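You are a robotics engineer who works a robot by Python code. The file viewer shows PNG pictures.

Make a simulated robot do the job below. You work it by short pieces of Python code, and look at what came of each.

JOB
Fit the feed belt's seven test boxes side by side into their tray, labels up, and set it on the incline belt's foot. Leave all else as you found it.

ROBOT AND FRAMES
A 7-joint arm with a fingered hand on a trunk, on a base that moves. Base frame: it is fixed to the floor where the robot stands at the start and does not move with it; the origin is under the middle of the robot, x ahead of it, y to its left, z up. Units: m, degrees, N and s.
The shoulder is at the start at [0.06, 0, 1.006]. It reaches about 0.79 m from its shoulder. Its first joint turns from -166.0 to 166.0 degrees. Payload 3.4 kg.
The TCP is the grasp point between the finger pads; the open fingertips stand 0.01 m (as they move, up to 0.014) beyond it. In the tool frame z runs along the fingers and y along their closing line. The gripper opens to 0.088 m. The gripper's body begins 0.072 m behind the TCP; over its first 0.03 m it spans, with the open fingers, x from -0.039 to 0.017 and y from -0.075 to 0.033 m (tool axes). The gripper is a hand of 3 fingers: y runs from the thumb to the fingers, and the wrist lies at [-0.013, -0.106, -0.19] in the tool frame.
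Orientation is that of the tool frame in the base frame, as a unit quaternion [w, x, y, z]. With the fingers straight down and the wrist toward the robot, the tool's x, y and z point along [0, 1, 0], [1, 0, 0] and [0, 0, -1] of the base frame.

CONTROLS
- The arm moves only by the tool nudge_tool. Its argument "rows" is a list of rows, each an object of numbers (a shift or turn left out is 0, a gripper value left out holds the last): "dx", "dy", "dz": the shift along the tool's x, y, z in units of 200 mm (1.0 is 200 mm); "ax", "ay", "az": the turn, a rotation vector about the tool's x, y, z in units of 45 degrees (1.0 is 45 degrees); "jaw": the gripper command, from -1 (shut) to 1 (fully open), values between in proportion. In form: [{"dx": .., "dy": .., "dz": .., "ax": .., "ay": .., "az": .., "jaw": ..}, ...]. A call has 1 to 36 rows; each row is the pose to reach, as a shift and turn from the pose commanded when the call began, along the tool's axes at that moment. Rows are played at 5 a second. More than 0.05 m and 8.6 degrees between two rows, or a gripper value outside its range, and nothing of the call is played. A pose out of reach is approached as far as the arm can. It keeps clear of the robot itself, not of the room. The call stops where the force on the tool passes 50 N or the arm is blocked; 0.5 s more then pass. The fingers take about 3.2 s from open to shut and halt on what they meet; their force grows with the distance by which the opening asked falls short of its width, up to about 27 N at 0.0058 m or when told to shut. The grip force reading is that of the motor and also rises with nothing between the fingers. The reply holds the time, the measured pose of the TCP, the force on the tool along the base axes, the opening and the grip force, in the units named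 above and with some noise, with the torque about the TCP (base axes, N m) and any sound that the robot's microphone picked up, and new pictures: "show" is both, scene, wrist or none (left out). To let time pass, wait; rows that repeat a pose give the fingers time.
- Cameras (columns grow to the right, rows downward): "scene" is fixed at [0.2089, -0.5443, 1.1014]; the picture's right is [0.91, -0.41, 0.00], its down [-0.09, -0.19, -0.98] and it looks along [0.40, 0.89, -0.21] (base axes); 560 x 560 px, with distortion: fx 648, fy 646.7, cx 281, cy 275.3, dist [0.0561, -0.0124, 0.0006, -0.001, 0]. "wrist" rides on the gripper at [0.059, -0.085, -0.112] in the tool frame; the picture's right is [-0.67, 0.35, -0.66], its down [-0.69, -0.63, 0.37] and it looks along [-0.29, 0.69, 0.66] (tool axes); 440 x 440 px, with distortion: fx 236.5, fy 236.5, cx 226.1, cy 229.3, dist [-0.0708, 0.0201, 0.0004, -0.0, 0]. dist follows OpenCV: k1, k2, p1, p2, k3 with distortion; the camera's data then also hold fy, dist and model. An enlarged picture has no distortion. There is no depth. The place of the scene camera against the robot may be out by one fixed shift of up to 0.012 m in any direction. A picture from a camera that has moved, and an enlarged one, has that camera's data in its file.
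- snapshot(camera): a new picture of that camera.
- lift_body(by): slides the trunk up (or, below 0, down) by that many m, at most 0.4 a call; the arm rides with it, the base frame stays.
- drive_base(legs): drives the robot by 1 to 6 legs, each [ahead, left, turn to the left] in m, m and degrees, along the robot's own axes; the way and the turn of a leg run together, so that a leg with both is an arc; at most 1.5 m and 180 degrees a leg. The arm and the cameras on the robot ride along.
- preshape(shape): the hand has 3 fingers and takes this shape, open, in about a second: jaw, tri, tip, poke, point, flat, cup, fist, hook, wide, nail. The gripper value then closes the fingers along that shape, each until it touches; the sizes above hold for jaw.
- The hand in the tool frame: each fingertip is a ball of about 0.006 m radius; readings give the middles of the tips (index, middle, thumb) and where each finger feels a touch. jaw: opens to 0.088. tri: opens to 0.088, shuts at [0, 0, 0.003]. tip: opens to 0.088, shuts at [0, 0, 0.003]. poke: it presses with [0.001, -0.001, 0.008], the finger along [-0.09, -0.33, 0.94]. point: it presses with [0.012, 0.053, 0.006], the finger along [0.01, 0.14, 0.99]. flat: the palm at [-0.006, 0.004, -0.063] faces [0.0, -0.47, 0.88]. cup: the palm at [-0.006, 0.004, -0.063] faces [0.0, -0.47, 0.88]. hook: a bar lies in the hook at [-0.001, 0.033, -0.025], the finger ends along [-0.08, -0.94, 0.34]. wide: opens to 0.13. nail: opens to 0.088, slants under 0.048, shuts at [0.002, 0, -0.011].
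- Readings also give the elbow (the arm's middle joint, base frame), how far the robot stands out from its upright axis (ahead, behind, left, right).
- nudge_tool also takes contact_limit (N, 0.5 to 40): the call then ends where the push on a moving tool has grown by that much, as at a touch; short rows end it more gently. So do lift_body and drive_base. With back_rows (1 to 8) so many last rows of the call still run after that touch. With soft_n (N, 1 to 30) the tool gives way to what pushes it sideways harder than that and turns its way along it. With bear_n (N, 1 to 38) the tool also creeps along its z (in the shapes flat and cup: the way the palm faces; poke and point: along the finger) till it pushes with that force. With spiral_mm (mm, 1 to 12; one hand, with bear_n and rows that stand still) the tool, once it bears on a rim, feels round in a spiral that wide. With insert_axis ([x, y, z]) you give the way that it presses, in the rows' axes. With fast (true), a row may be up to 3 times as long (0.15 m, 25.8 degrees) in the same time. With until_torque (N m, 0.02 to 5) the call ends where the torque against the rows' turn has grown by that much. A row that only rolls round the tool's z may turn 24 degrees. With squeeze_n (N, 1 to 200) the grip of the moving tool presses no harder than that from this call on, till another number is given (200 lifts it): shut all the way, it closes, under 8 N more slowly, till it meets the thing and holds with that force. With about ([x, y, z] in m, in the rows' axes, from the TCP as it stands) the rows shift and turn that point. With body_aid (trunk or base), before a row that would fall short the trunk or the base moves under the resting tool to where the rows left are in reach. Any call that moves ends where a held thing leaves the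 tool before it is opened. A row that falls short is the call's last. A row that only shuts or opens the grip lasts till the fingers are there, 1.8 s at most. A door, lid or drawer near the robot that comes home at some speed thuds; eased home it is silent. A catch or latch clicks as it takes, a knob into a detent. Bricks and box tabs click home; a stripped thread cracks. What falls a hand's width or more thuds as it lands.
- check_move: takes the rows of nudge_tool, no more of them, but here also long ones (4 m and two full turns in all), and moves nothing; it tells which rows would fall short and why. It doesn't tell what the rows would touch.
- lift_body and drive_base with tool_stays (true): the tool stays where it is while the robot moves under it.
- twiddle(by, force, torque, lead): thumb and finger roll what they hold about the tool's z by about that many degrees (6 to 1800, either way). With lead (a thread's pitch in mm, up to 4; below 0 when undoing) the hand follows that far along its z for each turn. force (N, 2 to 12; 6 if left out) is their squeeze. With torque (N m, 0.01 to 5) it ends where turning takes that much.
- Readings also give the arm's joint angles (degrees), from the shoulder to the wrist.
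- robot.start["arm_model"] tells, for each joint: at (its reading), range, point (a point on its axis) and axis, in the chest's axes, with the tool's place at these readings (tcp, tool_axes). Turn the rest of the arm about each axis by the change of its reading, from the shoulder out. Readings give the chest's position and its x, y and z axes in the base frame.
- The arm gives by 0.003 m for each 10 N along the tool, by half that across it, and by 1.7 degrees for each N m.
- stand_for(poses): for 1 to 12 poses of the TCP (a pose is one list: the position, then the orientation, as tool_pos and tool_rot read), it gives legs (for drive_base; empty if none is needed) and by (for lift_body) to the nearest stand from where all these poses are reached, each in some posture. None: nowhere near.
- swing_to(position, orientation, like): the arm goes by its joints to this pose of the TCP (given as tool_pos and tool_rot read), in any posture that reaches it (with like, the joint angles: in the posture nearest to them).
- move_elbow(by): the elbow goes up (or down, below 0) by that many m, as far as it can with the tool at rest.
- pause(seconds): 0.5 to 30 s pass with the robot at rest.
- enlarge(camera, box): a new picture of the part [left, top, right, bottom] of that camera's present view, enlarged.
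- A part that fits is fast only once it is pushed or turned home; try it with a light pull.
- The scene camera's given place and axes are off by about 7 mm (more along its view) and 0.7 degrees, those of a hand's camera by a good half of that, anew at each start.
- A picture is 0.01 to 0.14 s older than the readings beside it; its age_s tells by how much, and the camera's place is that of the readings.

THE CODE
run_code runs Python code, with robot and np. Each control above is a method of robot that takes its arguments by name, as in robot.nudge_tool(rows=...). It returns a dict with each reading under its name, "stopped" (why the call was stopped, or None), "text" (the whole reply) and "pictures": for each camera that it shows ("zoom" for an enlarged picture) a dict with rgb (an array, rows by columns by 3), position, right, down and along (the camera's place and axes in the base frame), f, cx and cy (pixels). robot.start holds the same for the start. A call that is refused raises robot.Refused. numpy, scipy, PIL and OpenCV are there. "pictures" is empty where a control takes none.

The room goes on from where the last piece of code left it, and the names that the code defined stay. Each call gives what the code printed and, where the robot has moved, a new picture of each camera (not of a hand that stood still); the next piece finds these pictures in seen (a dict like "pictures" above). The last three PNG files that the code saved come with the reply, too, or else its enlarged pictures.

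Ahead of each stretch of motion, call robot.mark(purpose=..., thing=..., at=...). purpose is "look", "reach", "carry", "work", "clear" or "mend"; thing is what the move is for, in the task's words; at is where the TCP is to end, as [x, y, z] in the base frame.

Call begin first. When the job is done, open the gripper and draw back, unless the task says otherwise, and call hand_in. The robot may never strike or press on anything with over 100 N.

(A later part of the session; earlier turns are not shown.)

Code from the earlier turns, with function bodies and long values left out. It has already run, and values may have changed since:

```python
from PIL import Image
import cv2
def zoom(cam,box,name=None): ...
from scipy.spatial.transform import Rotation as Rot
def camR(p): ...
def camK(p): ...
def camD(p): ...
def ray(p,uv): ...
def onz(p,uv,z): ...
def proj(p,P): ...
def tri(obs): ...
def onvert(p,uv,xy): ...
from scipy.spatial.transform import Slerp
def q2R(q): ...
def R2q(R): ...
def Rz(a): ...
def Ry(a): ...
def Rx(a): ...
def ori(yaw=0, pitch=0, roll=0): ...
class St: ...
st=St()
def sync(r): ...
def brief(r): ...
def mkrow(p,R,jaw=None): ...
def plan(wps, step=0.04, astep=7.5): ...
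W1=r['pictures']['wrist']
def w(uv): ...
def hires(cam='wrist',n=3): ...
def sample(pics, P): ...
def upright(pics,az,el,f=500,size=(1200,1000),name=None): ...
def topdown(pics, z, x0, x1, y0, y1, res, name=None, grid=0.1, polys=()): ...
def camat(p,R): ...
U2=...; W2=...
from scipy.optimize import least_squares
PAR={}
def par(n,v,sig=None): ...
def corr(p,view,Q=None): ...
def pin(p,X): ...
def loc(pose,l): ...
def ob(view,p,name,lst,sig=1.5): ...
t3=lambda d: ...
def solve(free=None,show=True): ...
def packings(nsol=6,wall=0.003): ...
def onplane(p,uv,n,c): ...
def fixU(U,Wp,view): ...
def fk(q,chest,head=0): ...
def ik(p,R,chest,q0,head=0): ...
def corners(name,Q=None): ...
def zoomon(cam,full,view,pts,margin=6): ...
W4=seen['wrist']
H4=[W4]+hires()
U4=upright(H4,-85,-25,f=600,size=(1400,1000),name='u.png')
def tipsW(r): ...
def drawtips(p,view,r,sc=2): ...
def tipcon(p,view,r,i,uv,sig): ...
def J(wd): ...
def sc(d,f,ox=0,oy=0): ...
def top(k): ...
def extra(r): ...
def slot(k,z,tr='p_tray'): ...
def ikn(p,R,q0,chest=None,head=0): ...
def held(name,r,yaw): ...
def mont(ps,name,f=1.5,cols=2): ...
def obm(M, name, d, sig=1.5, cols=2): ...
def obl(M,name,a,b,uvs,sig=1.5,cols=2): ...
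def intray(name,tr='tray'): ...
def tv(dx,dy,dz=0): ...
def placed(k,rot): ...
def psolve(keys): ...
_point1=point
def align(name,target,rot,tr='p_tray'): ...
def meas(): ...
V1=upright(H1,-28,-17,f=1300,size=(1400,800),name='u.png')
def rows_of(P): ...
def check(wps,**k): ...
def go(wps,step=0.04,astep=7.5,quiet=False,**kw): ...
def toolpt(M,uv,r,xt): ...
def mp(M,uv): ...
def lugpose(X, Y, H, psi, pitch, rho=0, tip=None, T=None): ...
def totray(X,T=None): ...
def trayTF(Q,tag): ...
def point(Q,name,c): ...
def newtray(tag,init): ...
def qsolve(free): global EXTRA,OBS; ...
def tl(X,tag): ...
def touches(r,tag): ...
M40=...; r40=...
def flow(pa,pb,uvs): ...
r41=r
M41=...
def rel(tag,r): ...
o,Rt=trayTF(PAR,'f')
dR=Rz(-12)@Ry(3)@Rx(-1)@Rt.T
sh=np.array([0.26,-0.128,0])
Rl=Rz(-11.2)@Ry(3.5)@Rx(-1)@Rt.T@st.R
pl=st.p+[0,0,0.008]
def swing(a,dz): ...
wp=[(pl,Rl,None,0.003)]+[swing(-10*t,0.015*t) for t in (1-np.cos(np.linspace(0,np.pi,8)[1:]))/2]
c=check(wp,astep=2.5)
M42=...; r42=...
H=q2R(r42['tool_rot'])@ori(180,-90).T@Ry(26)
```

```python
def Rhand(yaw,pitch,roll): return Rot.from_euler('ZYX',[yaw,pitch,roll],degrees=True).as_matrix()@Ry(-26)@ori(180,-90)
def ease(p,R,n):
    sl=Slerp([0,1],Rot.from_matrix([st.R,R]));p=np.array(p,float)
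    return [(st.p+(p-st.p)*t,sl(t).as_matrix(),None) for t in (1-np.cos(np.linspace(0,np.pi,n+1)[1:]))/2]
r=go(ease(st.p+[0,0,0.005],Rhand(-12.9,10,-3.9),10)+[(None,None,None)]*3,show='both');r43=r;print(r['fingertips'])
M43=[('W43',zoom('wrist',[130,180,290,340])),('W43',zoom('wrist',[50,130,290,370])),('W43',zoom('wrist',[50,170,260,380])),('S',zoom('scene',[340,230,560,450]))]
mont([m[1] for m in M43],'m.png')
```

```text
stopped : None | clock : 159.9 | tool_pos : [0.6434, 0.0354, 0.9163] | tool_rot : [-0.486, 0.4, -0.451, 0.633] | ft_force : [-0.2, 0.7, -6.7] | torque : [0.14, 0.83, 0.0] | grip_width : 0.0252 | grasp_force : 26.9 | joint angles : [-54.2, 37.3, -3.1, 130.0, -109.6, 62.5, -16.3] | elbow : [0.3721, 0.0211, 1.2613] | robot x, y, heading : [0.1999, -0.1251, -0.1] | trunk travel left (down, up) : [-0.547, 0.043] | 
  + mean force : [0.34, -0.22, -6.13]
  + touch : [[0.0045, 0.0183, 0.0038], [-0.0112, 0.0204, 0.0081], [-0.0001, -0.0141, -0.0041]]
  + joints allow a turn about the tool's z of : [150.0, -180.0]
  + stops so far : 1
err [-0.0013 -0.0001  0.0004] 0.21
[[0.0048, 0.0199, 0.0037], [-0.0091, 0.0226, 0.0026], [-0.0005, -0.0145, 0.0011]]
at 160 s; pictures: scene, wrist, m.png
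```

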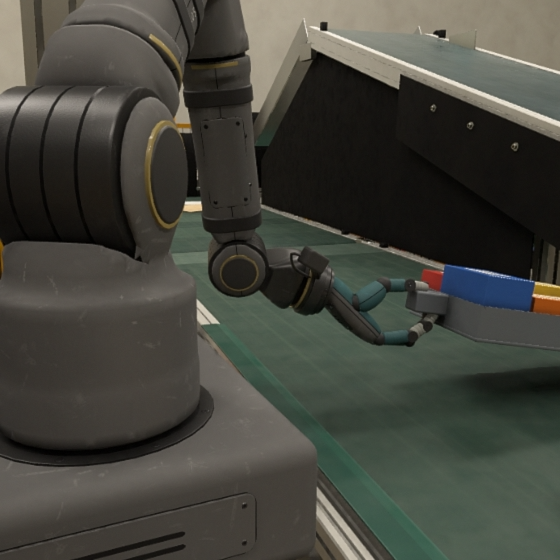

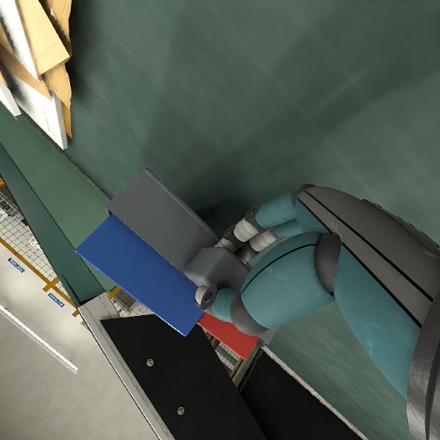

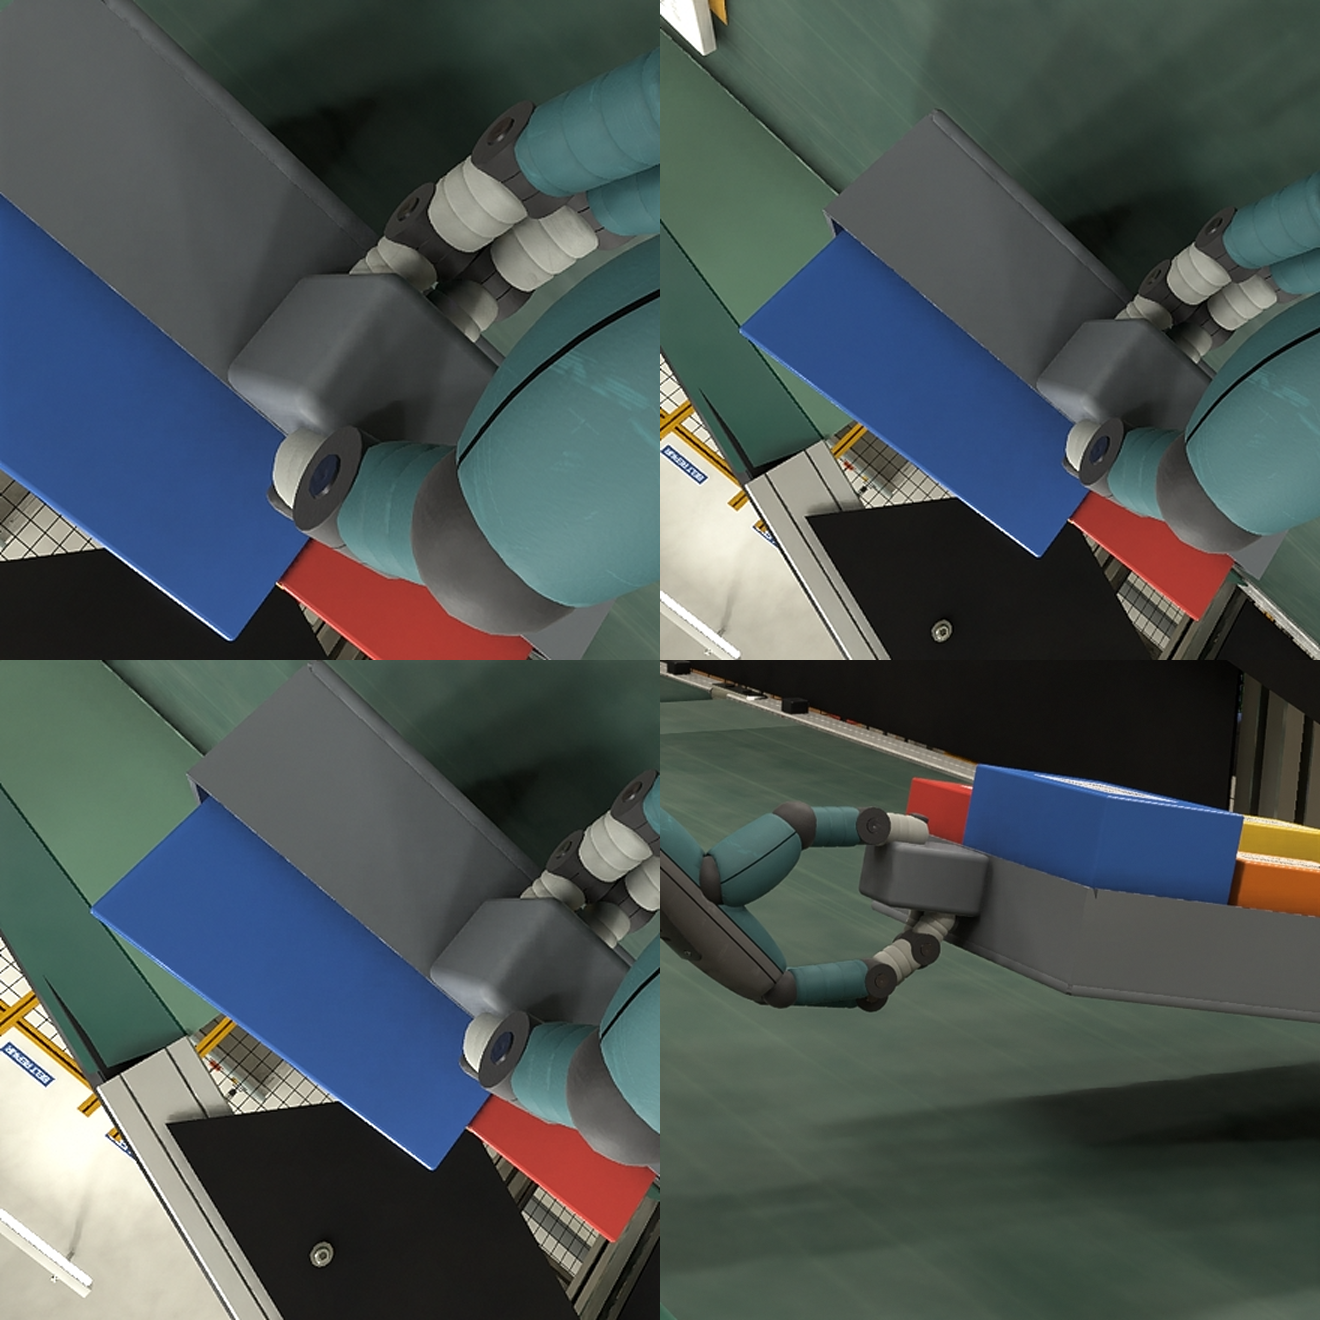

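```python
def local(name,c):
    X=_point1(PAR,name,c);P=PAR['p_tray'];return loc([0,0,-P[2]],X-[P[0],P[1],PAR['zb'][0]])
def seg(name,a,b,t0,t1,n):
    A,B=local(name,a),local(name,b);return [(A+(B-A)*t,(B-A)/np.linalg.norm(B-A)) for t in np.linspace(t0,t1,n)]
EDG=[('b',e) for e in seg('blue@t',(-1,1,1),(1,1,1),.05,.95,24)+seg('blue@t',(-1,1,1),(-1,1,0),.05,.38,10)+seg('blue@t',(1,1,1),(1,1,0),.04,.2,6)+seg('in',(-1,-1,1),(-1,1,1),.06,.42,14)]+[('g',e) for e in seg('tray',(-1,-1,0),(-1,1,0),.03,.38,14)+seg('tray',(-1,-1,0),(-1,-1,1),.15,.9,10)]+[('r',e) for e in seg('red@t',(-1,-1,1),(-1,1,1),.2,.9,10)+seg('red@t',(-1,1,1),(-1,1,0),.05,.28,6)]
TRK={}
def track(r,name='k.png'):
    p=zoom('wrist',[50,130,290,370]);c=corr(p,'W_');Rc=camR(c)
    Rh=q2R(r['tool_rot']);ph=np.array(r['tool_pos']);o=ph+Rh@TRK['o'];R=Rh@TRK['R']
    im=cv2.GaussianBlur(p['rgb'].astype(np.float32),(0,0),0.8);sm=im.sum(2)+20
    F=dict(b=np.clip((im[...,2]-np.maximum(im[...,0],im[...,1]))/sm*7,0,1),r=np.clip((im[...,0]-np.maximum(im[...,1],im[...,2]))/sm*4,0,1))
    F['g']=np.dstack([np.log(sm)*0.7,(im[...,1]-im[...,2])/sm*8,(im[...,0]-im[...,1])/sm*8]).astype(np.float32)
    for Wn in (30,16,8,4):
        P=np.array([e[1][0] for e in EDG]);D=np.array([e[1][1] for e in EDG]);u=pin(c,P@R.T+o);t=pin(c,(P+D*1e-3)@R.T+o)-u;t/=np.linalg.norm(t,axis=1)[:,None];nn=np.c_[-t[:,1],t[:,0]]
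        ss=np.arange(-Wn,Wn+.01,.25);tg=[]
        for i,e in enumerate(EDG):
            q=(u[i]+ss[:,None]*nn[i]).astype(np.float32);v=cv2.remap(F[e[0]],q[None,:,0],q[None,:,1],cv2.INTER_LINEAR,borderMode=cv2.BORDER_REPLICATE)[0].reshape(len(ss),-1)
            g=np.minimum(np.linalg.norm(v[6:]-v[:-6],axis=1),2)*np.exp(-.5*(ss[3:-3]/Wn)**2);tg.append(u[i]+ss[3+g.argmax()]*nn[i])
        tg=np.array(tg);pv=o+R@[-0.135,0,0.025]
        def mv(x):
            dR=cv2.Rodrigues(x[3:])[0];return pv+dR@(o-pv)+x[:3],dR@R
        def f(x):
            a,B=mv(x);return np.r_[((pin(c,P@B.T+a)-tg)*nn).sum(1),x[:3]/0.003,x[3:]/0.1]
        s_=least_squares(f,np.zeros(6),loss='cauchy',f_scale=max(1,Wn/4));o,R=mv(s_.x)
    TRK.update(o=Rh.T@(o-ph),R=Rh.T@R,ow=o,Rw=R)
    out=cv2.resize(p['rgb'],None,fx=2,fy=2,interpolation=cv2.INTER_CUBIC)
    for q in pin(c,P@R.T+o): cv2.circle(out,(int(q[0]*2+1),int(q[1]*2+1)),2,(255,255,0),-1)
    if name: Image.fromarray(out).save(name)
    H=Rh@ori(180,-90).T@Ry(26);L=lambda X:np.round(((X-o)@R+[0.114,0,0])*1000,1).tolist()
    print('in hand',np.round(Rot.from_matrix(H.T@R).as_euler('ZYX',degrees=True),1),'world',np.round(Rot.from_matrix(R).as_euler('ZYX',degrees=True),1),'centre',o,'med res',round(float(np.median(np.abs(s_.fun))),2))
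    print(' tips',L(tipsW(r)),'raw',r['fingertips'])
o,R=trayTF(PAR,'g');Rh=q2R(r42['tool_rot']);TRK.update(o=Rh.T@(o-r42['tool_pos']),R=Rh.T@R)
track(r43,'k0.png')
p1=sh+Rz(-14)@(st.p-sh);p1[2]=0.99
wp=ease(p1,Rhand(-27,10,-1.5),22)
c=check(wp)
if 'every row' in c['text']:
    r=go(wp,show='both');track(r)
```

```text
in hand [ 1.8 -2.8 -0.4] world [-10.7   7.4  -4. ] centre [0.7715 0.0105 0.8696] med res 0.42
 tips [[-10.4, -6.4, 12.6], [-9.9, 7.5, 9.8], [-26.2, -0.8, 43.3]] raw [[0.0048, 0.0199, 0.0037], [-0.0091, 0.0226, 0.0026], [-0.0005, -0.0145, 0.0011]]
22 every row is in reach
fingertips at the last pose, as now bent (base frame): [[0.677, -0.07, 0.971], [0.684, -0.057, 0.969], [0.67, -0.059, 1.003]]
stopped : None | clock : 164.7 | tool_pos : [0.6725, -0.06, 0.989] | tool_rot : [-0.414, 0.328, -0.506, 0.682] | ft_force : [-0.1, 0.7, -6.4] | torque : [0.33, 0.74, 0.02] | grip_width : 0.0252 | grasp_force : 26.8 | joint angles : [-46.3, 20.8, -9.5, 134.2, -103.1, 57.2, -27.2] | elbow : [0.3493, -0.0433, 1.3051] | robot x, y, heading : [0.1999, -0.1251, -0.1] | trunk travel left (down, up) : [-0.547, 0.043] | 
  + touch : [[0.0055, 0.0174, 0.0042], [-0.0106, 0.0197, 0.0078], [0.0016, -0.0126, -0.0052]]
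  + joints allow a turn about the tool's z of : [40.0, -180.0]
  + stops so far : 1
err [-0.0003  0.0025 -0.001 ] 0.53
in hand [ 0.8 -5.1  0.2] world [-25.6   5.1  -1.3] centre [ 0.7924 -0.1191  0.9485] med res 0.4
 tips [[-12.2, -4.2, 11.2], [-12.1, 9.7, 8.2], [-26.7, 0.6, 41.5]] raw [[0.0048, 0.0199, 0.0037], [-0.0091, 0.0226, 0.0026], [0.0003, -0.0137, 0.001]]
at 165 s; pictures: scene, wrist, k0.png, k.png
```

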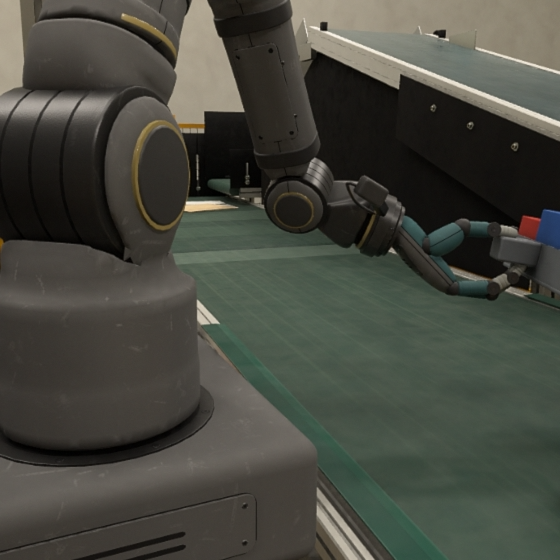

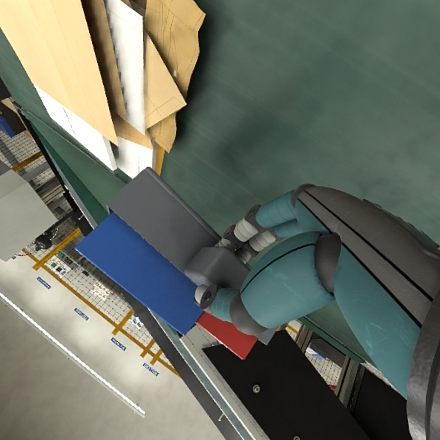

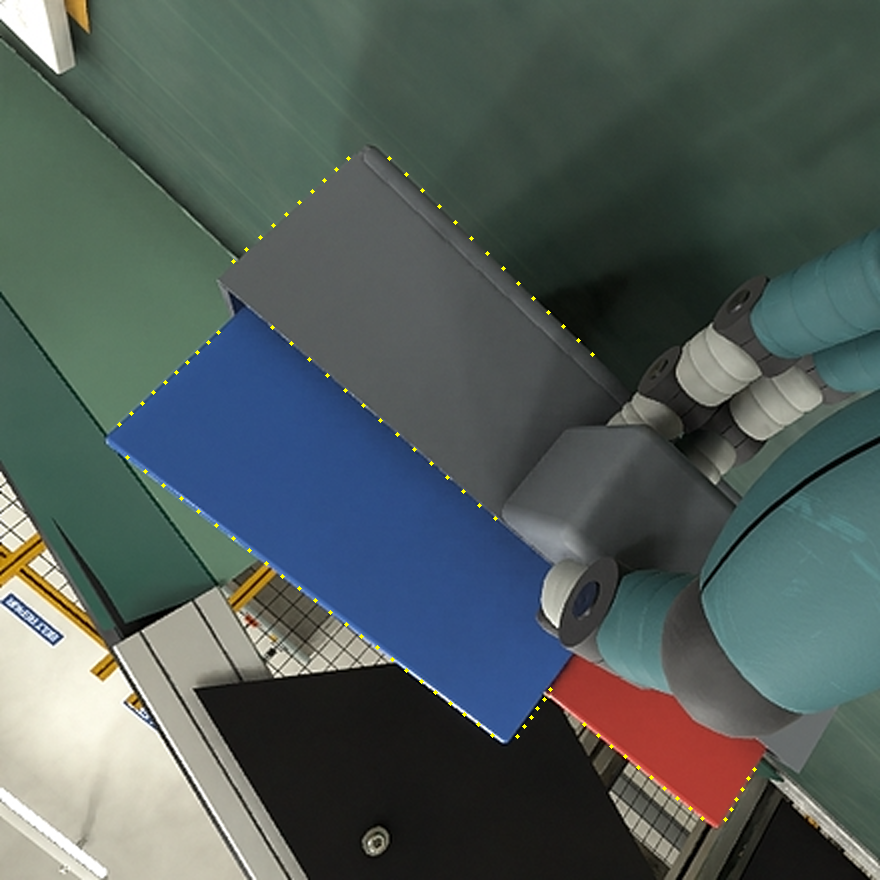

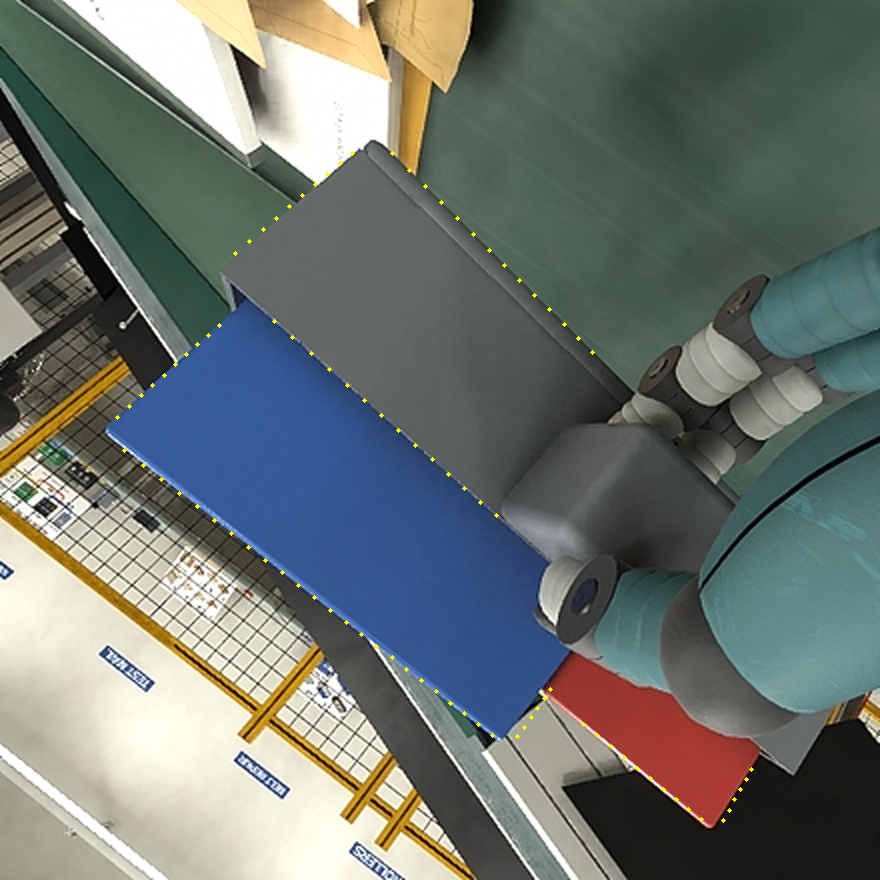

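```python
def lugview(name='m.png'):
    p=zoom('wrist',[165,215,275,325]);LV.append(p);mont([LV[0],p] if len(LV)<3 else [LV[0],LV[-2],p],name,cols=2 if len(LV)<3 else 3)
LV=[];lugview()
t0=r['clock']
r=robot.drive_base(legs=[[-0.2,0,0]],contact_limit=15);brief(r);sync(r);print('took',r['clock']-t0);track(r);lugview()
```

```text
stopped : None | clock : 169.3 | tool_pos : [0.4724, -0.0609, 0.9901] | tool_rot : [-0.414, 0.328, -0.506, 0.682] | ft_force : [-0.8, 1.2, -6.7] | torque : [0.34, 0.7, -0.01] | grip_width : 0.0249 | grasp_force : 26.8 | joint angles : [-46.2, 20.7, -9.5, 134.2, -103.2, 57.1, -27.2] | elbow : [0.1513, -0.0456, 1.3088] | robot x, y, heading : [0.0047, -0.1281, 0.0] | trunk travel left (down, up) : [-0.547, 0.043] | 
  + touch : [[0.0034, 0.0189, 0.0039], [-0.0081, 0.0192, 0.0086], [0.0012, -0.0118, -0.0045]]
  + stops so far : 1
took 4.600000000000023
in hand [-0.9 -4.9  2.7] world [-27.3   5.2   0.9] centre [ 0.5902 -0.1222  0.9473] med res 0.41
 tips [[-11.3, -2.9, 12.4], [-11.8, 10.6, 10.7], [-25.6, 0.2, 43.1]] raw [[0.0031, 0.0209, 0.0034], [-0.0105, 0.0218, 0.0028], [0.0011, -0.013, 0.0012]]
at 169 s; pictures: scene, wrist, k.png, m.png
```

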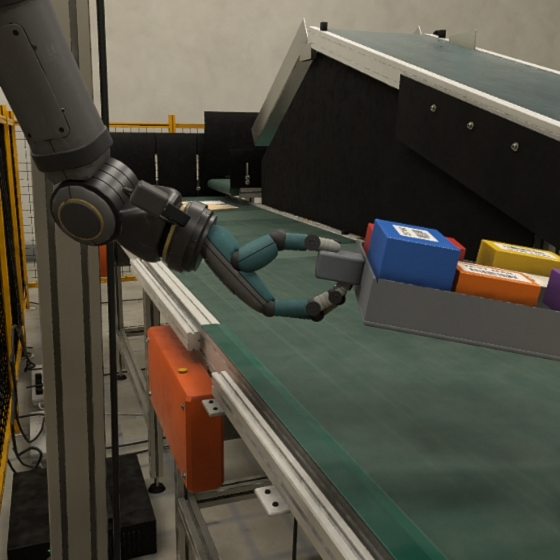

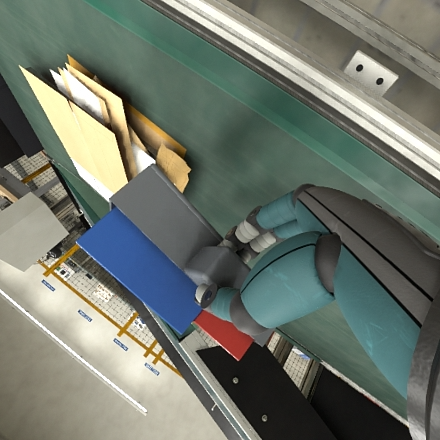

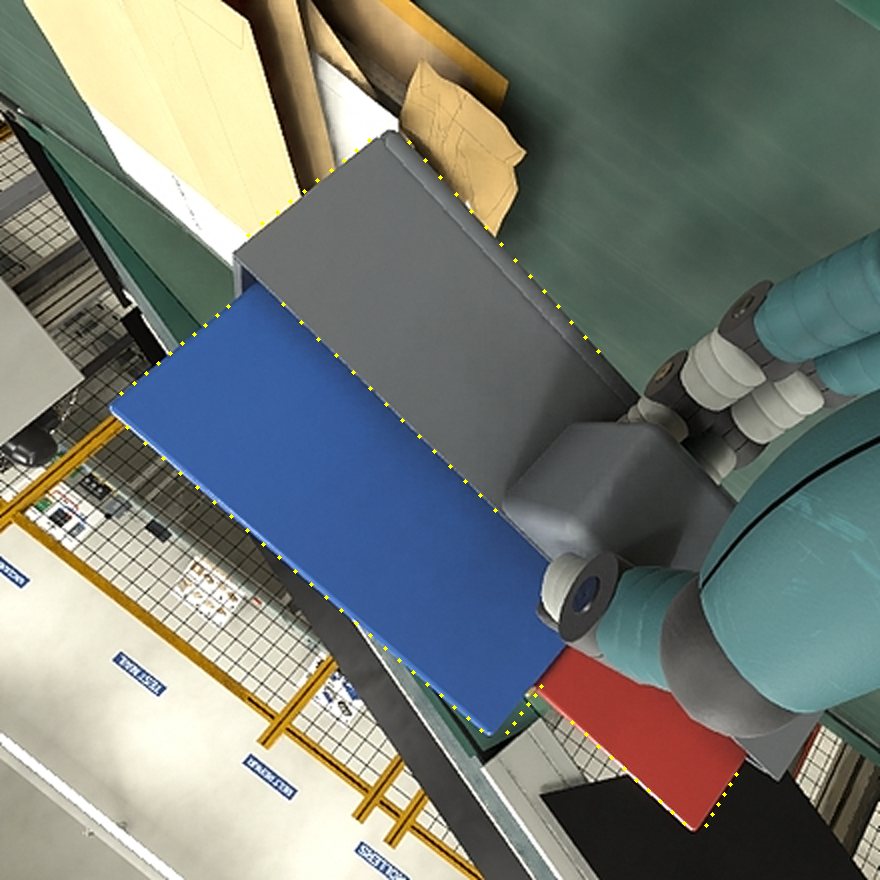

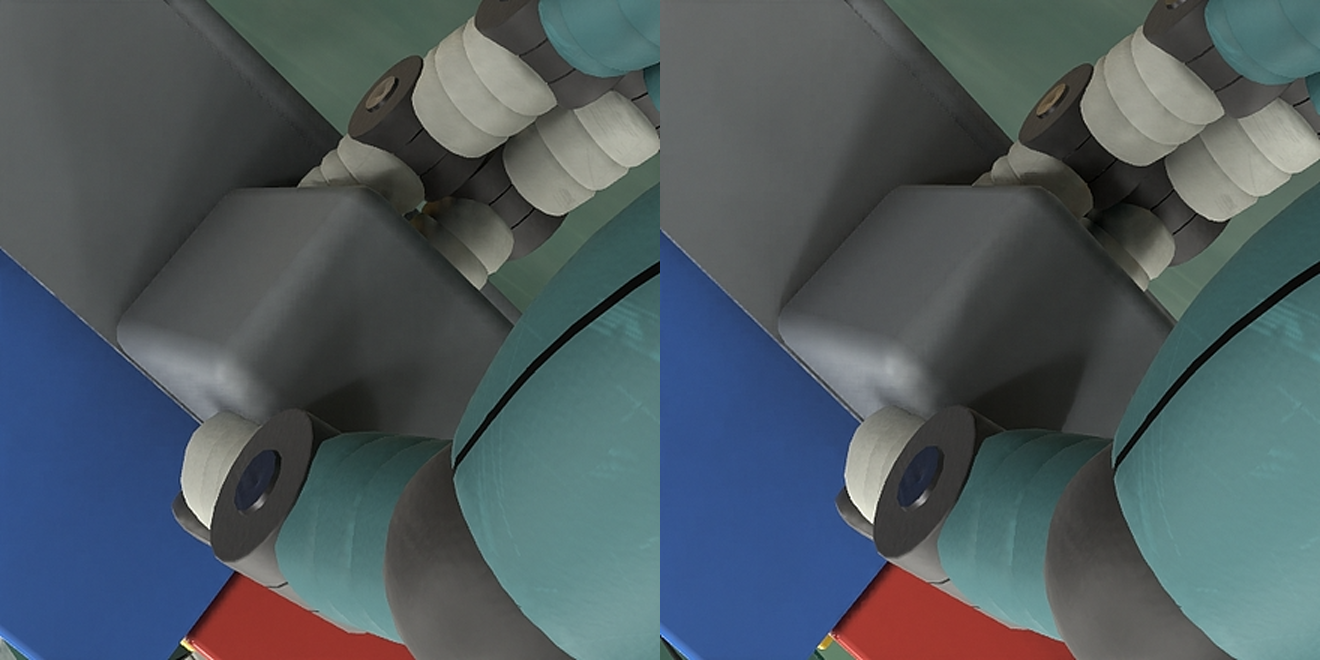

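```python
r45=r
M45=[('W45',zoom('wrist',[130,180,290,340])),('S',zoom('scene',[295,220,395,320])),('W45',zoom('wrist',[60,150,280,370])),('S',zoom('scene',[340,190,560,410]))]
mont([m[1] for m in M45],'m.png')
```

```text
at 169 s; pictures: m.png
```

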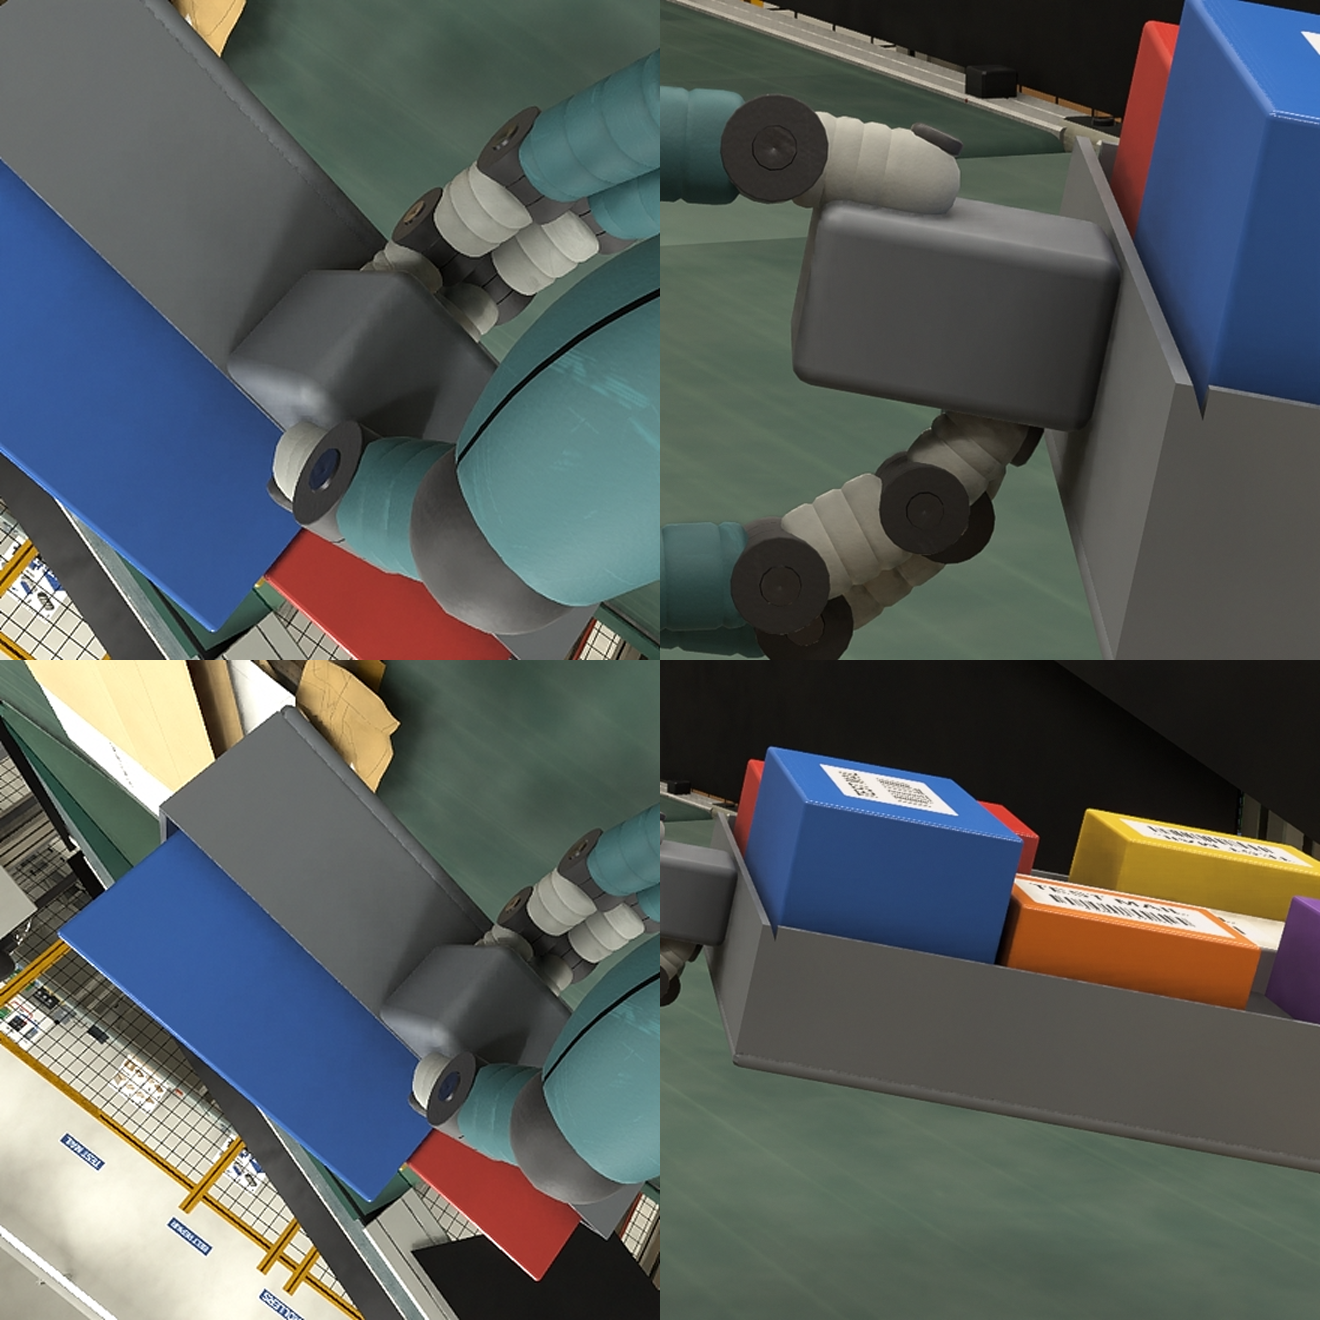

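```python
newtray('h',[0.59,-0.122,-27,0.14,1,10]);par('W45',np.zeros(6),[.002]*3+[.15]*3)
obm(M45,'tray$h',[('--t',(159,808)),('--b',(287,702)),('-+t',(613,1239)),('-+t',(1076,138)),('--t',(1176,383)),('--b',(731,1066))],1.5)
obm(M45,'blue@t$h',[('-+t',(56,934)),('++t',(371,1204)),('++t',(769,747)),('-+t',(808,803)),('--t',(1023,840)),('+-t',(954,778))],2.5)
obm(M45,'red@t$h',[('-+t',(1144,19)),('-+t',(538,1282))],2.5);obm(M45,'yellow@t$h',[('--t',(1086,808))],2.5);obm(M45,'purple@t$h',[('-+t',(1292,897))],2.5);obm(M45,'orange@t$h',[('+-t',(1261,948))],2.5)
qsolve(['p_tray@h','W45']);touches(r45,'h');rel('h',r45)
for tag,M,dip,tip in [('e',M40,((404,200),(1080,546)),((314,465),(961,314))),('f',M41,((413,209),(1075,545)),((325,473),(956,311))),('g',M42,((409,209),(933,962)),((329,479),(866,842))),('h',M45,((416,213),(924,511)),((323,469),(774,148)))]:
    a,e=tri([mp(M,u) for u in dip]);b,e2=tri([mp(M,u) for u in tip]);print(tag,'index DIP disc',tl(a,tag),e,'thumb IP disc',tl(b,tag),e2)
```

```text
p_tray@h [  0.5909  -0.1207 -26.4611   0.1384   0.9749   9.5709] +- [0.0008 0.0012 0.1067 0.0004 0.1148 0.2038]
W45 [-0.002   0.0009  0.0007 -0.0112 -0.041   0.0764] +- [0.0011 0.0009 0.0009 0.1435 0.1489 0.1376]
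rms 0.6340112072223977
tips (index, middle, thumb) [[-13.1, -2.6, 9.7], [-13.2, 11.0, 8.0], [-29.6, 0.8, 39.3]]
touch [[-13.5, -2.8, 11.7], [-9.1, 8.8, 13.0], [-34.2, 0.6, 35.7]]
h tray in hand: yaw,pitch,roll [ 0.1443 -0.5886  2.6098] world [-26.3788   9.5705   0.9841]
e index DIP disc [-18.5 -14.1   0.3] [0.0005, 0.0005] thumb IP disc [-46.2  -8.   43.1] [0.0002, 0.0002]
f index DIP disc [-17.9 -13.    0. ] [0.0003, 0.0003] thumb IP disc [-46.   -8.   43.3] [0.0003, 0.0003]
g index DIP disc [-19.8 -10.8  -1.9] [0.0001, 0.0001] thumb IP disc [-47.2  -6.5  42. ] [0.0002, 0.0002]
h index DIP disc [-19.3 -11.5   0. ] [0.0001, 0.0001] thumb IP disc [-47.2  -7.6  43.3] [0.0002, 0.0002]
at 169 s; pictures: none, as the robot has not moved
```

```python
W45=seen['wrist'];H45=[W45]+[zoom('wrist',b) for b in ([0,130,90,220],[0,200,90,290])]
V45=upright(H45,-33,-5,f=1300,size=(1400,800),name='u.png')
cU4=fixU(U4,W4,'W4')
for n,uv in dict(leg1=(218,633),leg2=(452,468),bin=(540,462),rack=(1175,708),card=(1205,725)).items(): print(n,onz(cU4,uv,0))
for z in (0.8,): print(onz(cU4,(232,748),z),onz(cU4,(280,735),z),onz(cU4,(202,812),z))
print('plate corner',tri([(cU4,(272,561)),(fixU(U2,W2,'W2'),(175,553))]),onz(cU4,(272,561),0.913))
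V4=upright(H4,-45,-30,f=1300,size=(1200,800),name='u2.png')
```

```text
leg1 [ 2.2717 -1.8876  0.    ]
leg2 [ 2.1727 -3.2597  0.    ]
bin [ 1.75   -3.3826  0.    ]
rack [-0.4857 -1.8132  0.    ]
card [-0.5249 -1.7578  0.    ]
[ 1.0408 -0.8133  0.8   ] [ 1.0137 -0.8283  0.8   ] [ 1.0184 -0.761   0.8   ]
plate corner (array([ 1.0852, -0.9902,  0.8648]), [0.0309, 0.0309]) [ 1.0388 -0.8988  0.913 ]
at 169 s; pictures: u.png, u2.png
```

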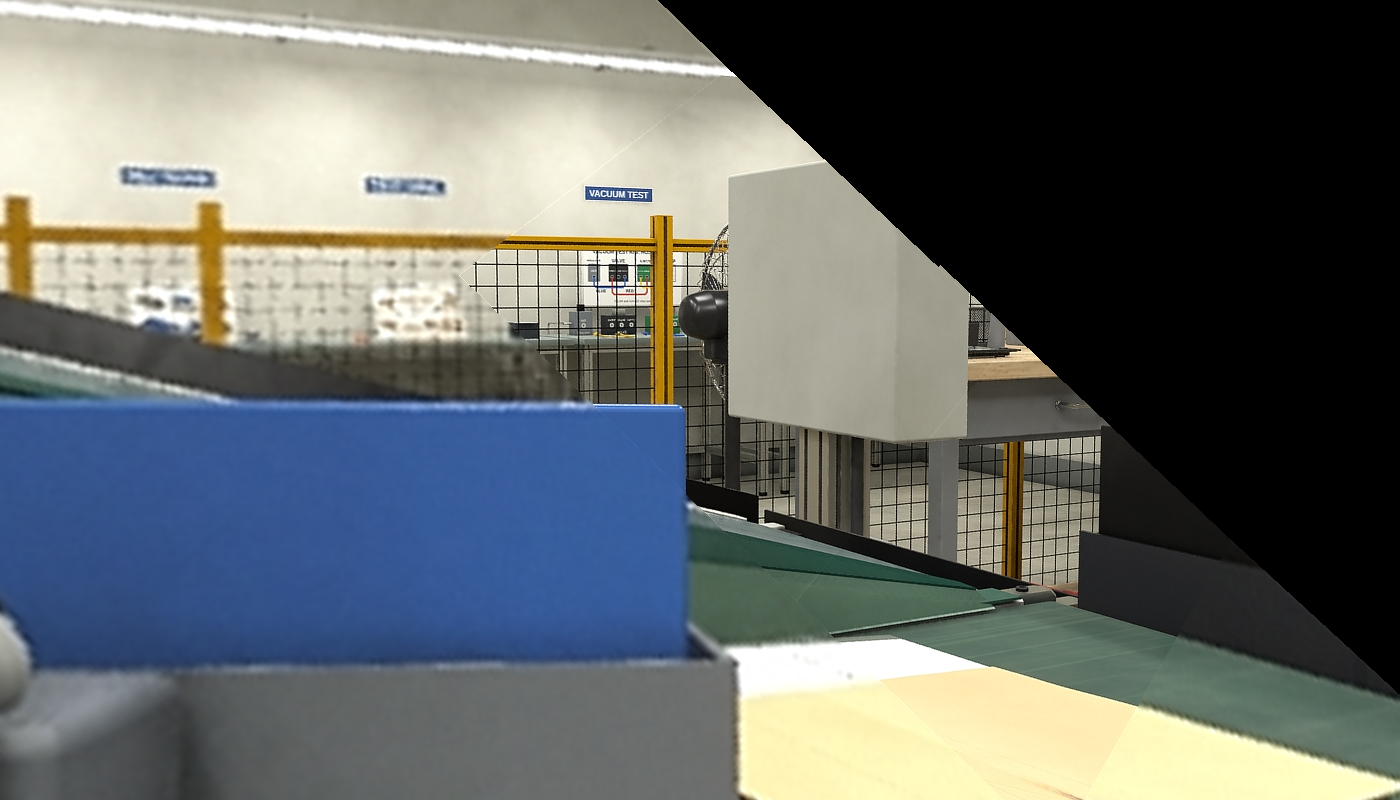

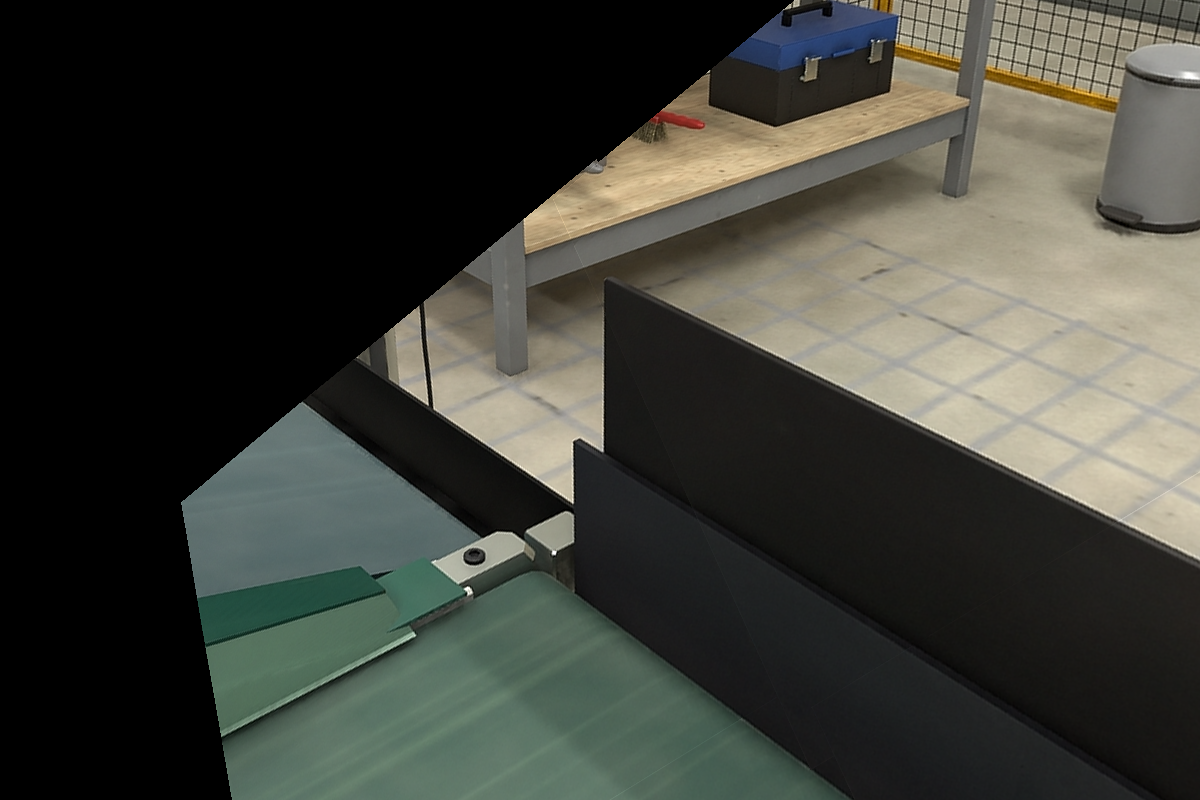

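```python
cV1=fixU(V1,W1,'W1');cV45=fixU(V45,W45,'W45');cV4=fixU(V4,W4,'W4')
for n,a,b in [('endplate far top',(876,426),(765,511)),('side plate top end',(868,419),(758,494)),('cab bl',(842,262),(729,414)),('cab bm',(1020,323),(893,443)),('cab br',(1099,315),(968,438)),('cab tl',(851,2),(729,177)),('bracket',(882,445),(772,525)),('fan',(793,130),(681,314))]:
    print(n,tri([(cV1,a),(cV45,b)]))
print('bolt',tri([(cV4,(474,555)),(cV45,(1021,588))]),'blue plate top',tri([(cV4,(575,440)),(cV45,(1080,532))]),'black',tri([(cV4,(606,279)),(cV45,(1101,425))]))
bx=Rz(-4.1)@np.array([1,0,0.]);by=Rz(-4.1)@np.array([0,1,0.])
def line_yz(obs):
    A=[];b=[]
    for p,uv in obs:
        o,d=ray(p,uv);n=np.cross(bx,d);n/=np.linalg.norm(n);A.append([n@by,n[2]]);b.append(n@o)
    x=np.linalg.lstsq(np.array(A),np.array(b),rcond=None)[0];return x,np.array(A)@x-b
print('plate top',line_yz([(cV1,(876,426)),(cV1,(1100,548)),(cV45,(765,511)),(cV45,(1030,584)),(cV4,(360,360)),(cV4,(570,510))]))
print('belt end',line_yz([(cV1,(872,454)),(cV1,(1090,581)),(cV4,(303,402)),(cV4,(480,537))]))
for xx in (1.11,1.13,1.16):
  print(xx,[ (lambda P:(round(P@by,3),round(P[2],3)))(onplane(cV1,uv,bx,xx)) for uv in [(0,628),(500,624),(1090,617),(20,497),(500,547),(1090,604)]])
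print('green top edge',tri([(cV1,(1090,604)),(cV4,(250,588))]))
```

```text
endplate far top (array([ 1.5337, -0.922 ,  0.7855]), [0.0013, 0.0013])
side plate top end (array([ 1.4793, -0.8724,  0.8168]), [0.002, 0.002])
cab bl (array([ 2.1339, -1.2802,  0.8306]), [0.0014, 0.0014])
cab bm (array([ 1.7079, -1.2724,  0.8239]), [0.0014, 0.0014])
cab br (array([ 1.6928, -1.4003,  0.8239]), [0.0003, 0.0003])
cab tl (array([ 2.1678, -1.3036,  1.2285]), [0.0016, 0.0016])
bracket (array([ 1.502 , -0.9083,  0.7754]), [0.0017, 0.0017])
fan (array([ 2.607 , -1.4807,  0.9892]), [0.003, 0.003])
bolt (array([ 1.0342, -0.8085,  0.8071]), [0.0005, 0.0005]) blue plate top (array([ 1.0264, -0.8654,  0.8466]), [0.0008, 0.0008]) black (array([ 1.0082, -0.8662,  0.9336]), [0.0003, 0.0003])
plate top (array([-0.8086,  0.7867]), array([-0.0009,  0.0001, -0.0003,  0.0007,  0.0021, -0.0017]))
belt end (array([-0.7621,  0.7828]), array([-0.0005,  0.0005,  0.0005, -0.0005]))
1.11 [(np.float64(-0.001), np.float64(0.935)), (np.float64(-0.254), np.float64(0.885)), (np.float64(-0.695), np.float64(0.801)), (np.float64(-0.019), np.float64(1.002)), (np.float64(-0.256), np.float64(0.934)), (np.float64(-0.693), np.float64(0.812))]
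1.13 [(np.float64(0.001), np.float64(0.926)), (np.float64(-0.259), np.float64(0.875)), (np.float64(-0.713), np.float64(0.788)), (np.float64(-0.017), np.float64(0.995)), (np.float64(-0.261), np.float64(0.925)), (np.float64(-0.712), np.float64(0.799))]
1.16 [(np.float64(0.005), np.float64(0.913)), (np.float64(-0.267), np.float64(0.86)), (np.float64(-0.74), np.float64(0.769)), (np.float64(-0.015), np.float64(0.985)), (np.float64(-0.269), np.float64(0.911)), (np.float64(-0.739), np.float64(0.78))]
green top edge (array([ 0.9817, -0.6794,  0.8778]), [0.013, 0.013])
at 169 s; pictures: none, as the robot has not moved
```

```python
def R2(a): a=np.radians(a);return np.array([[np.cos(a),-np.sin(a)],[np.sin(a),np.cos(a)]])
def Varc(th):
    a=np.radians(th)
    return np.eye(2) if abs(a)<1e-6 else np.array([[np.sin(a),np.cos(a)-1],[1-np.cos(a),np.sin(a)]])/a
def leg(a,b):
    th=b[2]-a[2];v=np.linalg.solve(Varc(th),R2(-a[2])@(np.array(b[:2])-a[:2]));return [float(v[0]),float(v[1]),float(th)]
def along(a,l,t): return np.r_[np.array(a[:2])+R2(a[2])@Varc(l[2]*t)@np.array(l[:2])*t,a[2]+l[2]*t]
b0=np.array(r['robot x, y, heading']);o,Rt=trayTF(PAR,'h')
tp=(np.array([[-.153,0,0],[-.114,.079,0],[.114,.079,0],[.16,0,0],[.114,-.079,0],[-.114,-.079,0]])@Rt.T+o)[:,:2]-b0[:2]
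bp=np.array([[.245,.238],[.245,-.238],[-.245,-.238],[-.245,.238]]);wr=(st.p+st.R@[-.013,-.106,-.19])[:2]-b0[:2]
wpoly=wr+0.075*np.array([[np.cos(a),np.sin(a)] for a in np.linspace(0,6.28,9)[:-1]])
rect=lambda x0,x1,y0,y1:np.array([[x0,y0],[x1,y0],[x1,y1],[x0,y1]])
OB=dict(lpost=rect(.25,.35,.255,.34),lfoot=rect(.17,.33,.26,.34),cable=rect(.28,.31,.158,.26),rpost=rect(.185,.275,-.84,-.745),card=np.array([[-.47,-1.19],[-.52,-1.8],[-.48,-1.81],[-.53,-2.6],[-.9,-2.6],[-.88,-1.15]]),belt=np.array([[.44,.3],[.37,-.84],[1.55,-.93],[1.64,.3]]),plate=rect(.41,1.03,-.88,-.81),cab=rect(1.69,2.17,-1.43,-1.27))
def dens(P): return np.vstack([np.linspace(P[i],P[(i+1)%len(P)],40) for i in range(len(P))])
from scipy.spatial.distance import cdist
def simroute(W_,draw=True):
    im=np.full((1050,1050,3),255,np.uint8);px=lambda P:np.round(np.c_[(0.6-P[:,1])*330,(2.25-P[:,0])*330]).astype(np.int32)
    for k,P in OB.items(): cv2.fillPoly(im,[px(P)],(170,170,170) if k=='belt' else (60,60,60))
    for a,b in zip(W_[:-1],W_[1:]):
        l=leg(np.array(a),b);mn={}
        for t in np.linspace(0,1,21):
            q=along(a,l,t)
            for nm,P,col in [('base',bp,(0,0,255)),('tray',tp,(255,0,0)),('wrist',wpoly,(0,160,0))]:
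                Pw=P@R2(q[2]).T+q[:2]
                if round(t*20)%5==0: cv2.polylines(im,[px(Pw)],True,col,1)
                for k,O in OB.items():
                    if nm!='base' and k in('belt','cable','lfoot'): continue
                    mn[nm+'-'+k]=min(mn.get(nm+'-'+k,9),cdist(dens(Pw),dens(O)).min())
        print(np.round(l,3),{k:round(float(v),3) for k,v in mn.items() if v<0.16})
    Image.fromarray(im).save('p.png')
ROUTE=[b0,(-0.15,0.0,-90),(-0.135,-0.93,-90),(0.27,-1.33,0),(0.62,-1.33,0),(1.34,-1.52,98),(1.33,-1.34,98)]
simroute(ROUTE)
for bs in [(1.33,-1.34,98),(1.36,-1.3,98)]:
  q=np.array(r['joint angles']);print(bs)
  for z,pt in [(0.99,-106),(0.91,-106),(0.87,-115),(0.85,-87),(0.84,-60),(0.95,-60)]:
    q,e=ikn(np.array([1.279,-0.824,z]),ori(86+180,pt),q,np.array([bs[0],bs[1],1.076]),bs[2]);print(z,pt,q,e)
```

```text
[ -0.222  -0.021 -90.   ] {'base-lpost': 0.145, 'base-lfoot': 0.083, 'base-cable': 0.057, 'base-belt': 0.149, 'tray-rpost': 0.02, 'tray-plate': 0.158, 'wrist-lpost': 0.134}
[0.93  0.015 0.   ] {'base-lfoot': 0.083, 'base-rpost': 0.082, 'base-card': 0.098, 'wrist-rpost': 0.077}
[ 0.632  0.004 90.   ] {'base-rpost': 0.082, 'base-card': 0.098}
[0.35 0.   0.  ] {}
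[ 0.373 -0.757 98.   ] {'base-cab': 0.121, 'tray-plate': 0.15}
[ 0.18  -0.015  0.   ] {'base-belt': 0.136, 'base-cab': 0.106, 'tray-plate': 0.101, 'wrist-plate': 0.15}
(1.33, -1.34, 98)
0.99 -106 [ -25.4   17.7  -17.4  141.4 -155.9   47.    -4.2] 0.0
0.91 -106 [ -22.7   38.   -13.6  136.1 -158.1   59.7    5.6] 0.0
0.87 -115 [ -22.3   56.1  -11.6  128.1 -154.8   77.    10.4] 0.0
0.85 -87 [ -19.2   38.1  -12.7  131.  -161.6   36.6    4.9] 0.0
0.84 -60 [ -17.7   33.1  -16.5  118.2 -164.    -7.9    2. ] 0.0
0.95 -60 [ -41.5   19.   -42.8  117.8 -164.   -26.3    1.7] 0.0
(1.36, -1.3, 98)
0.99 -106 [ -34.3   14.2  -16.   147.  -144.1   50.8   -8.6] 1.2
0.91 -106 [ -31.6   36.4  -12.2  141.6 -148.1   63.     5.1] 0.0
0.87 -115 [ -31.9   55.8  -10.3  133.  -144.9   79.7   12. ] 0.0
0.85 -87 [ -27.6   36.   -11.9  137.2 -152.    40.2    3.5] 0.0
0.84 -60 [ 12.3  29.9  22.3 126.1 -80.2  17.8 -86.6] 0.1
0.95 -60 [  32.7   11.7   43.9  125.6  -35.7   28.5 -129.8] 0.0
at 169 s; pictures: p.png
```

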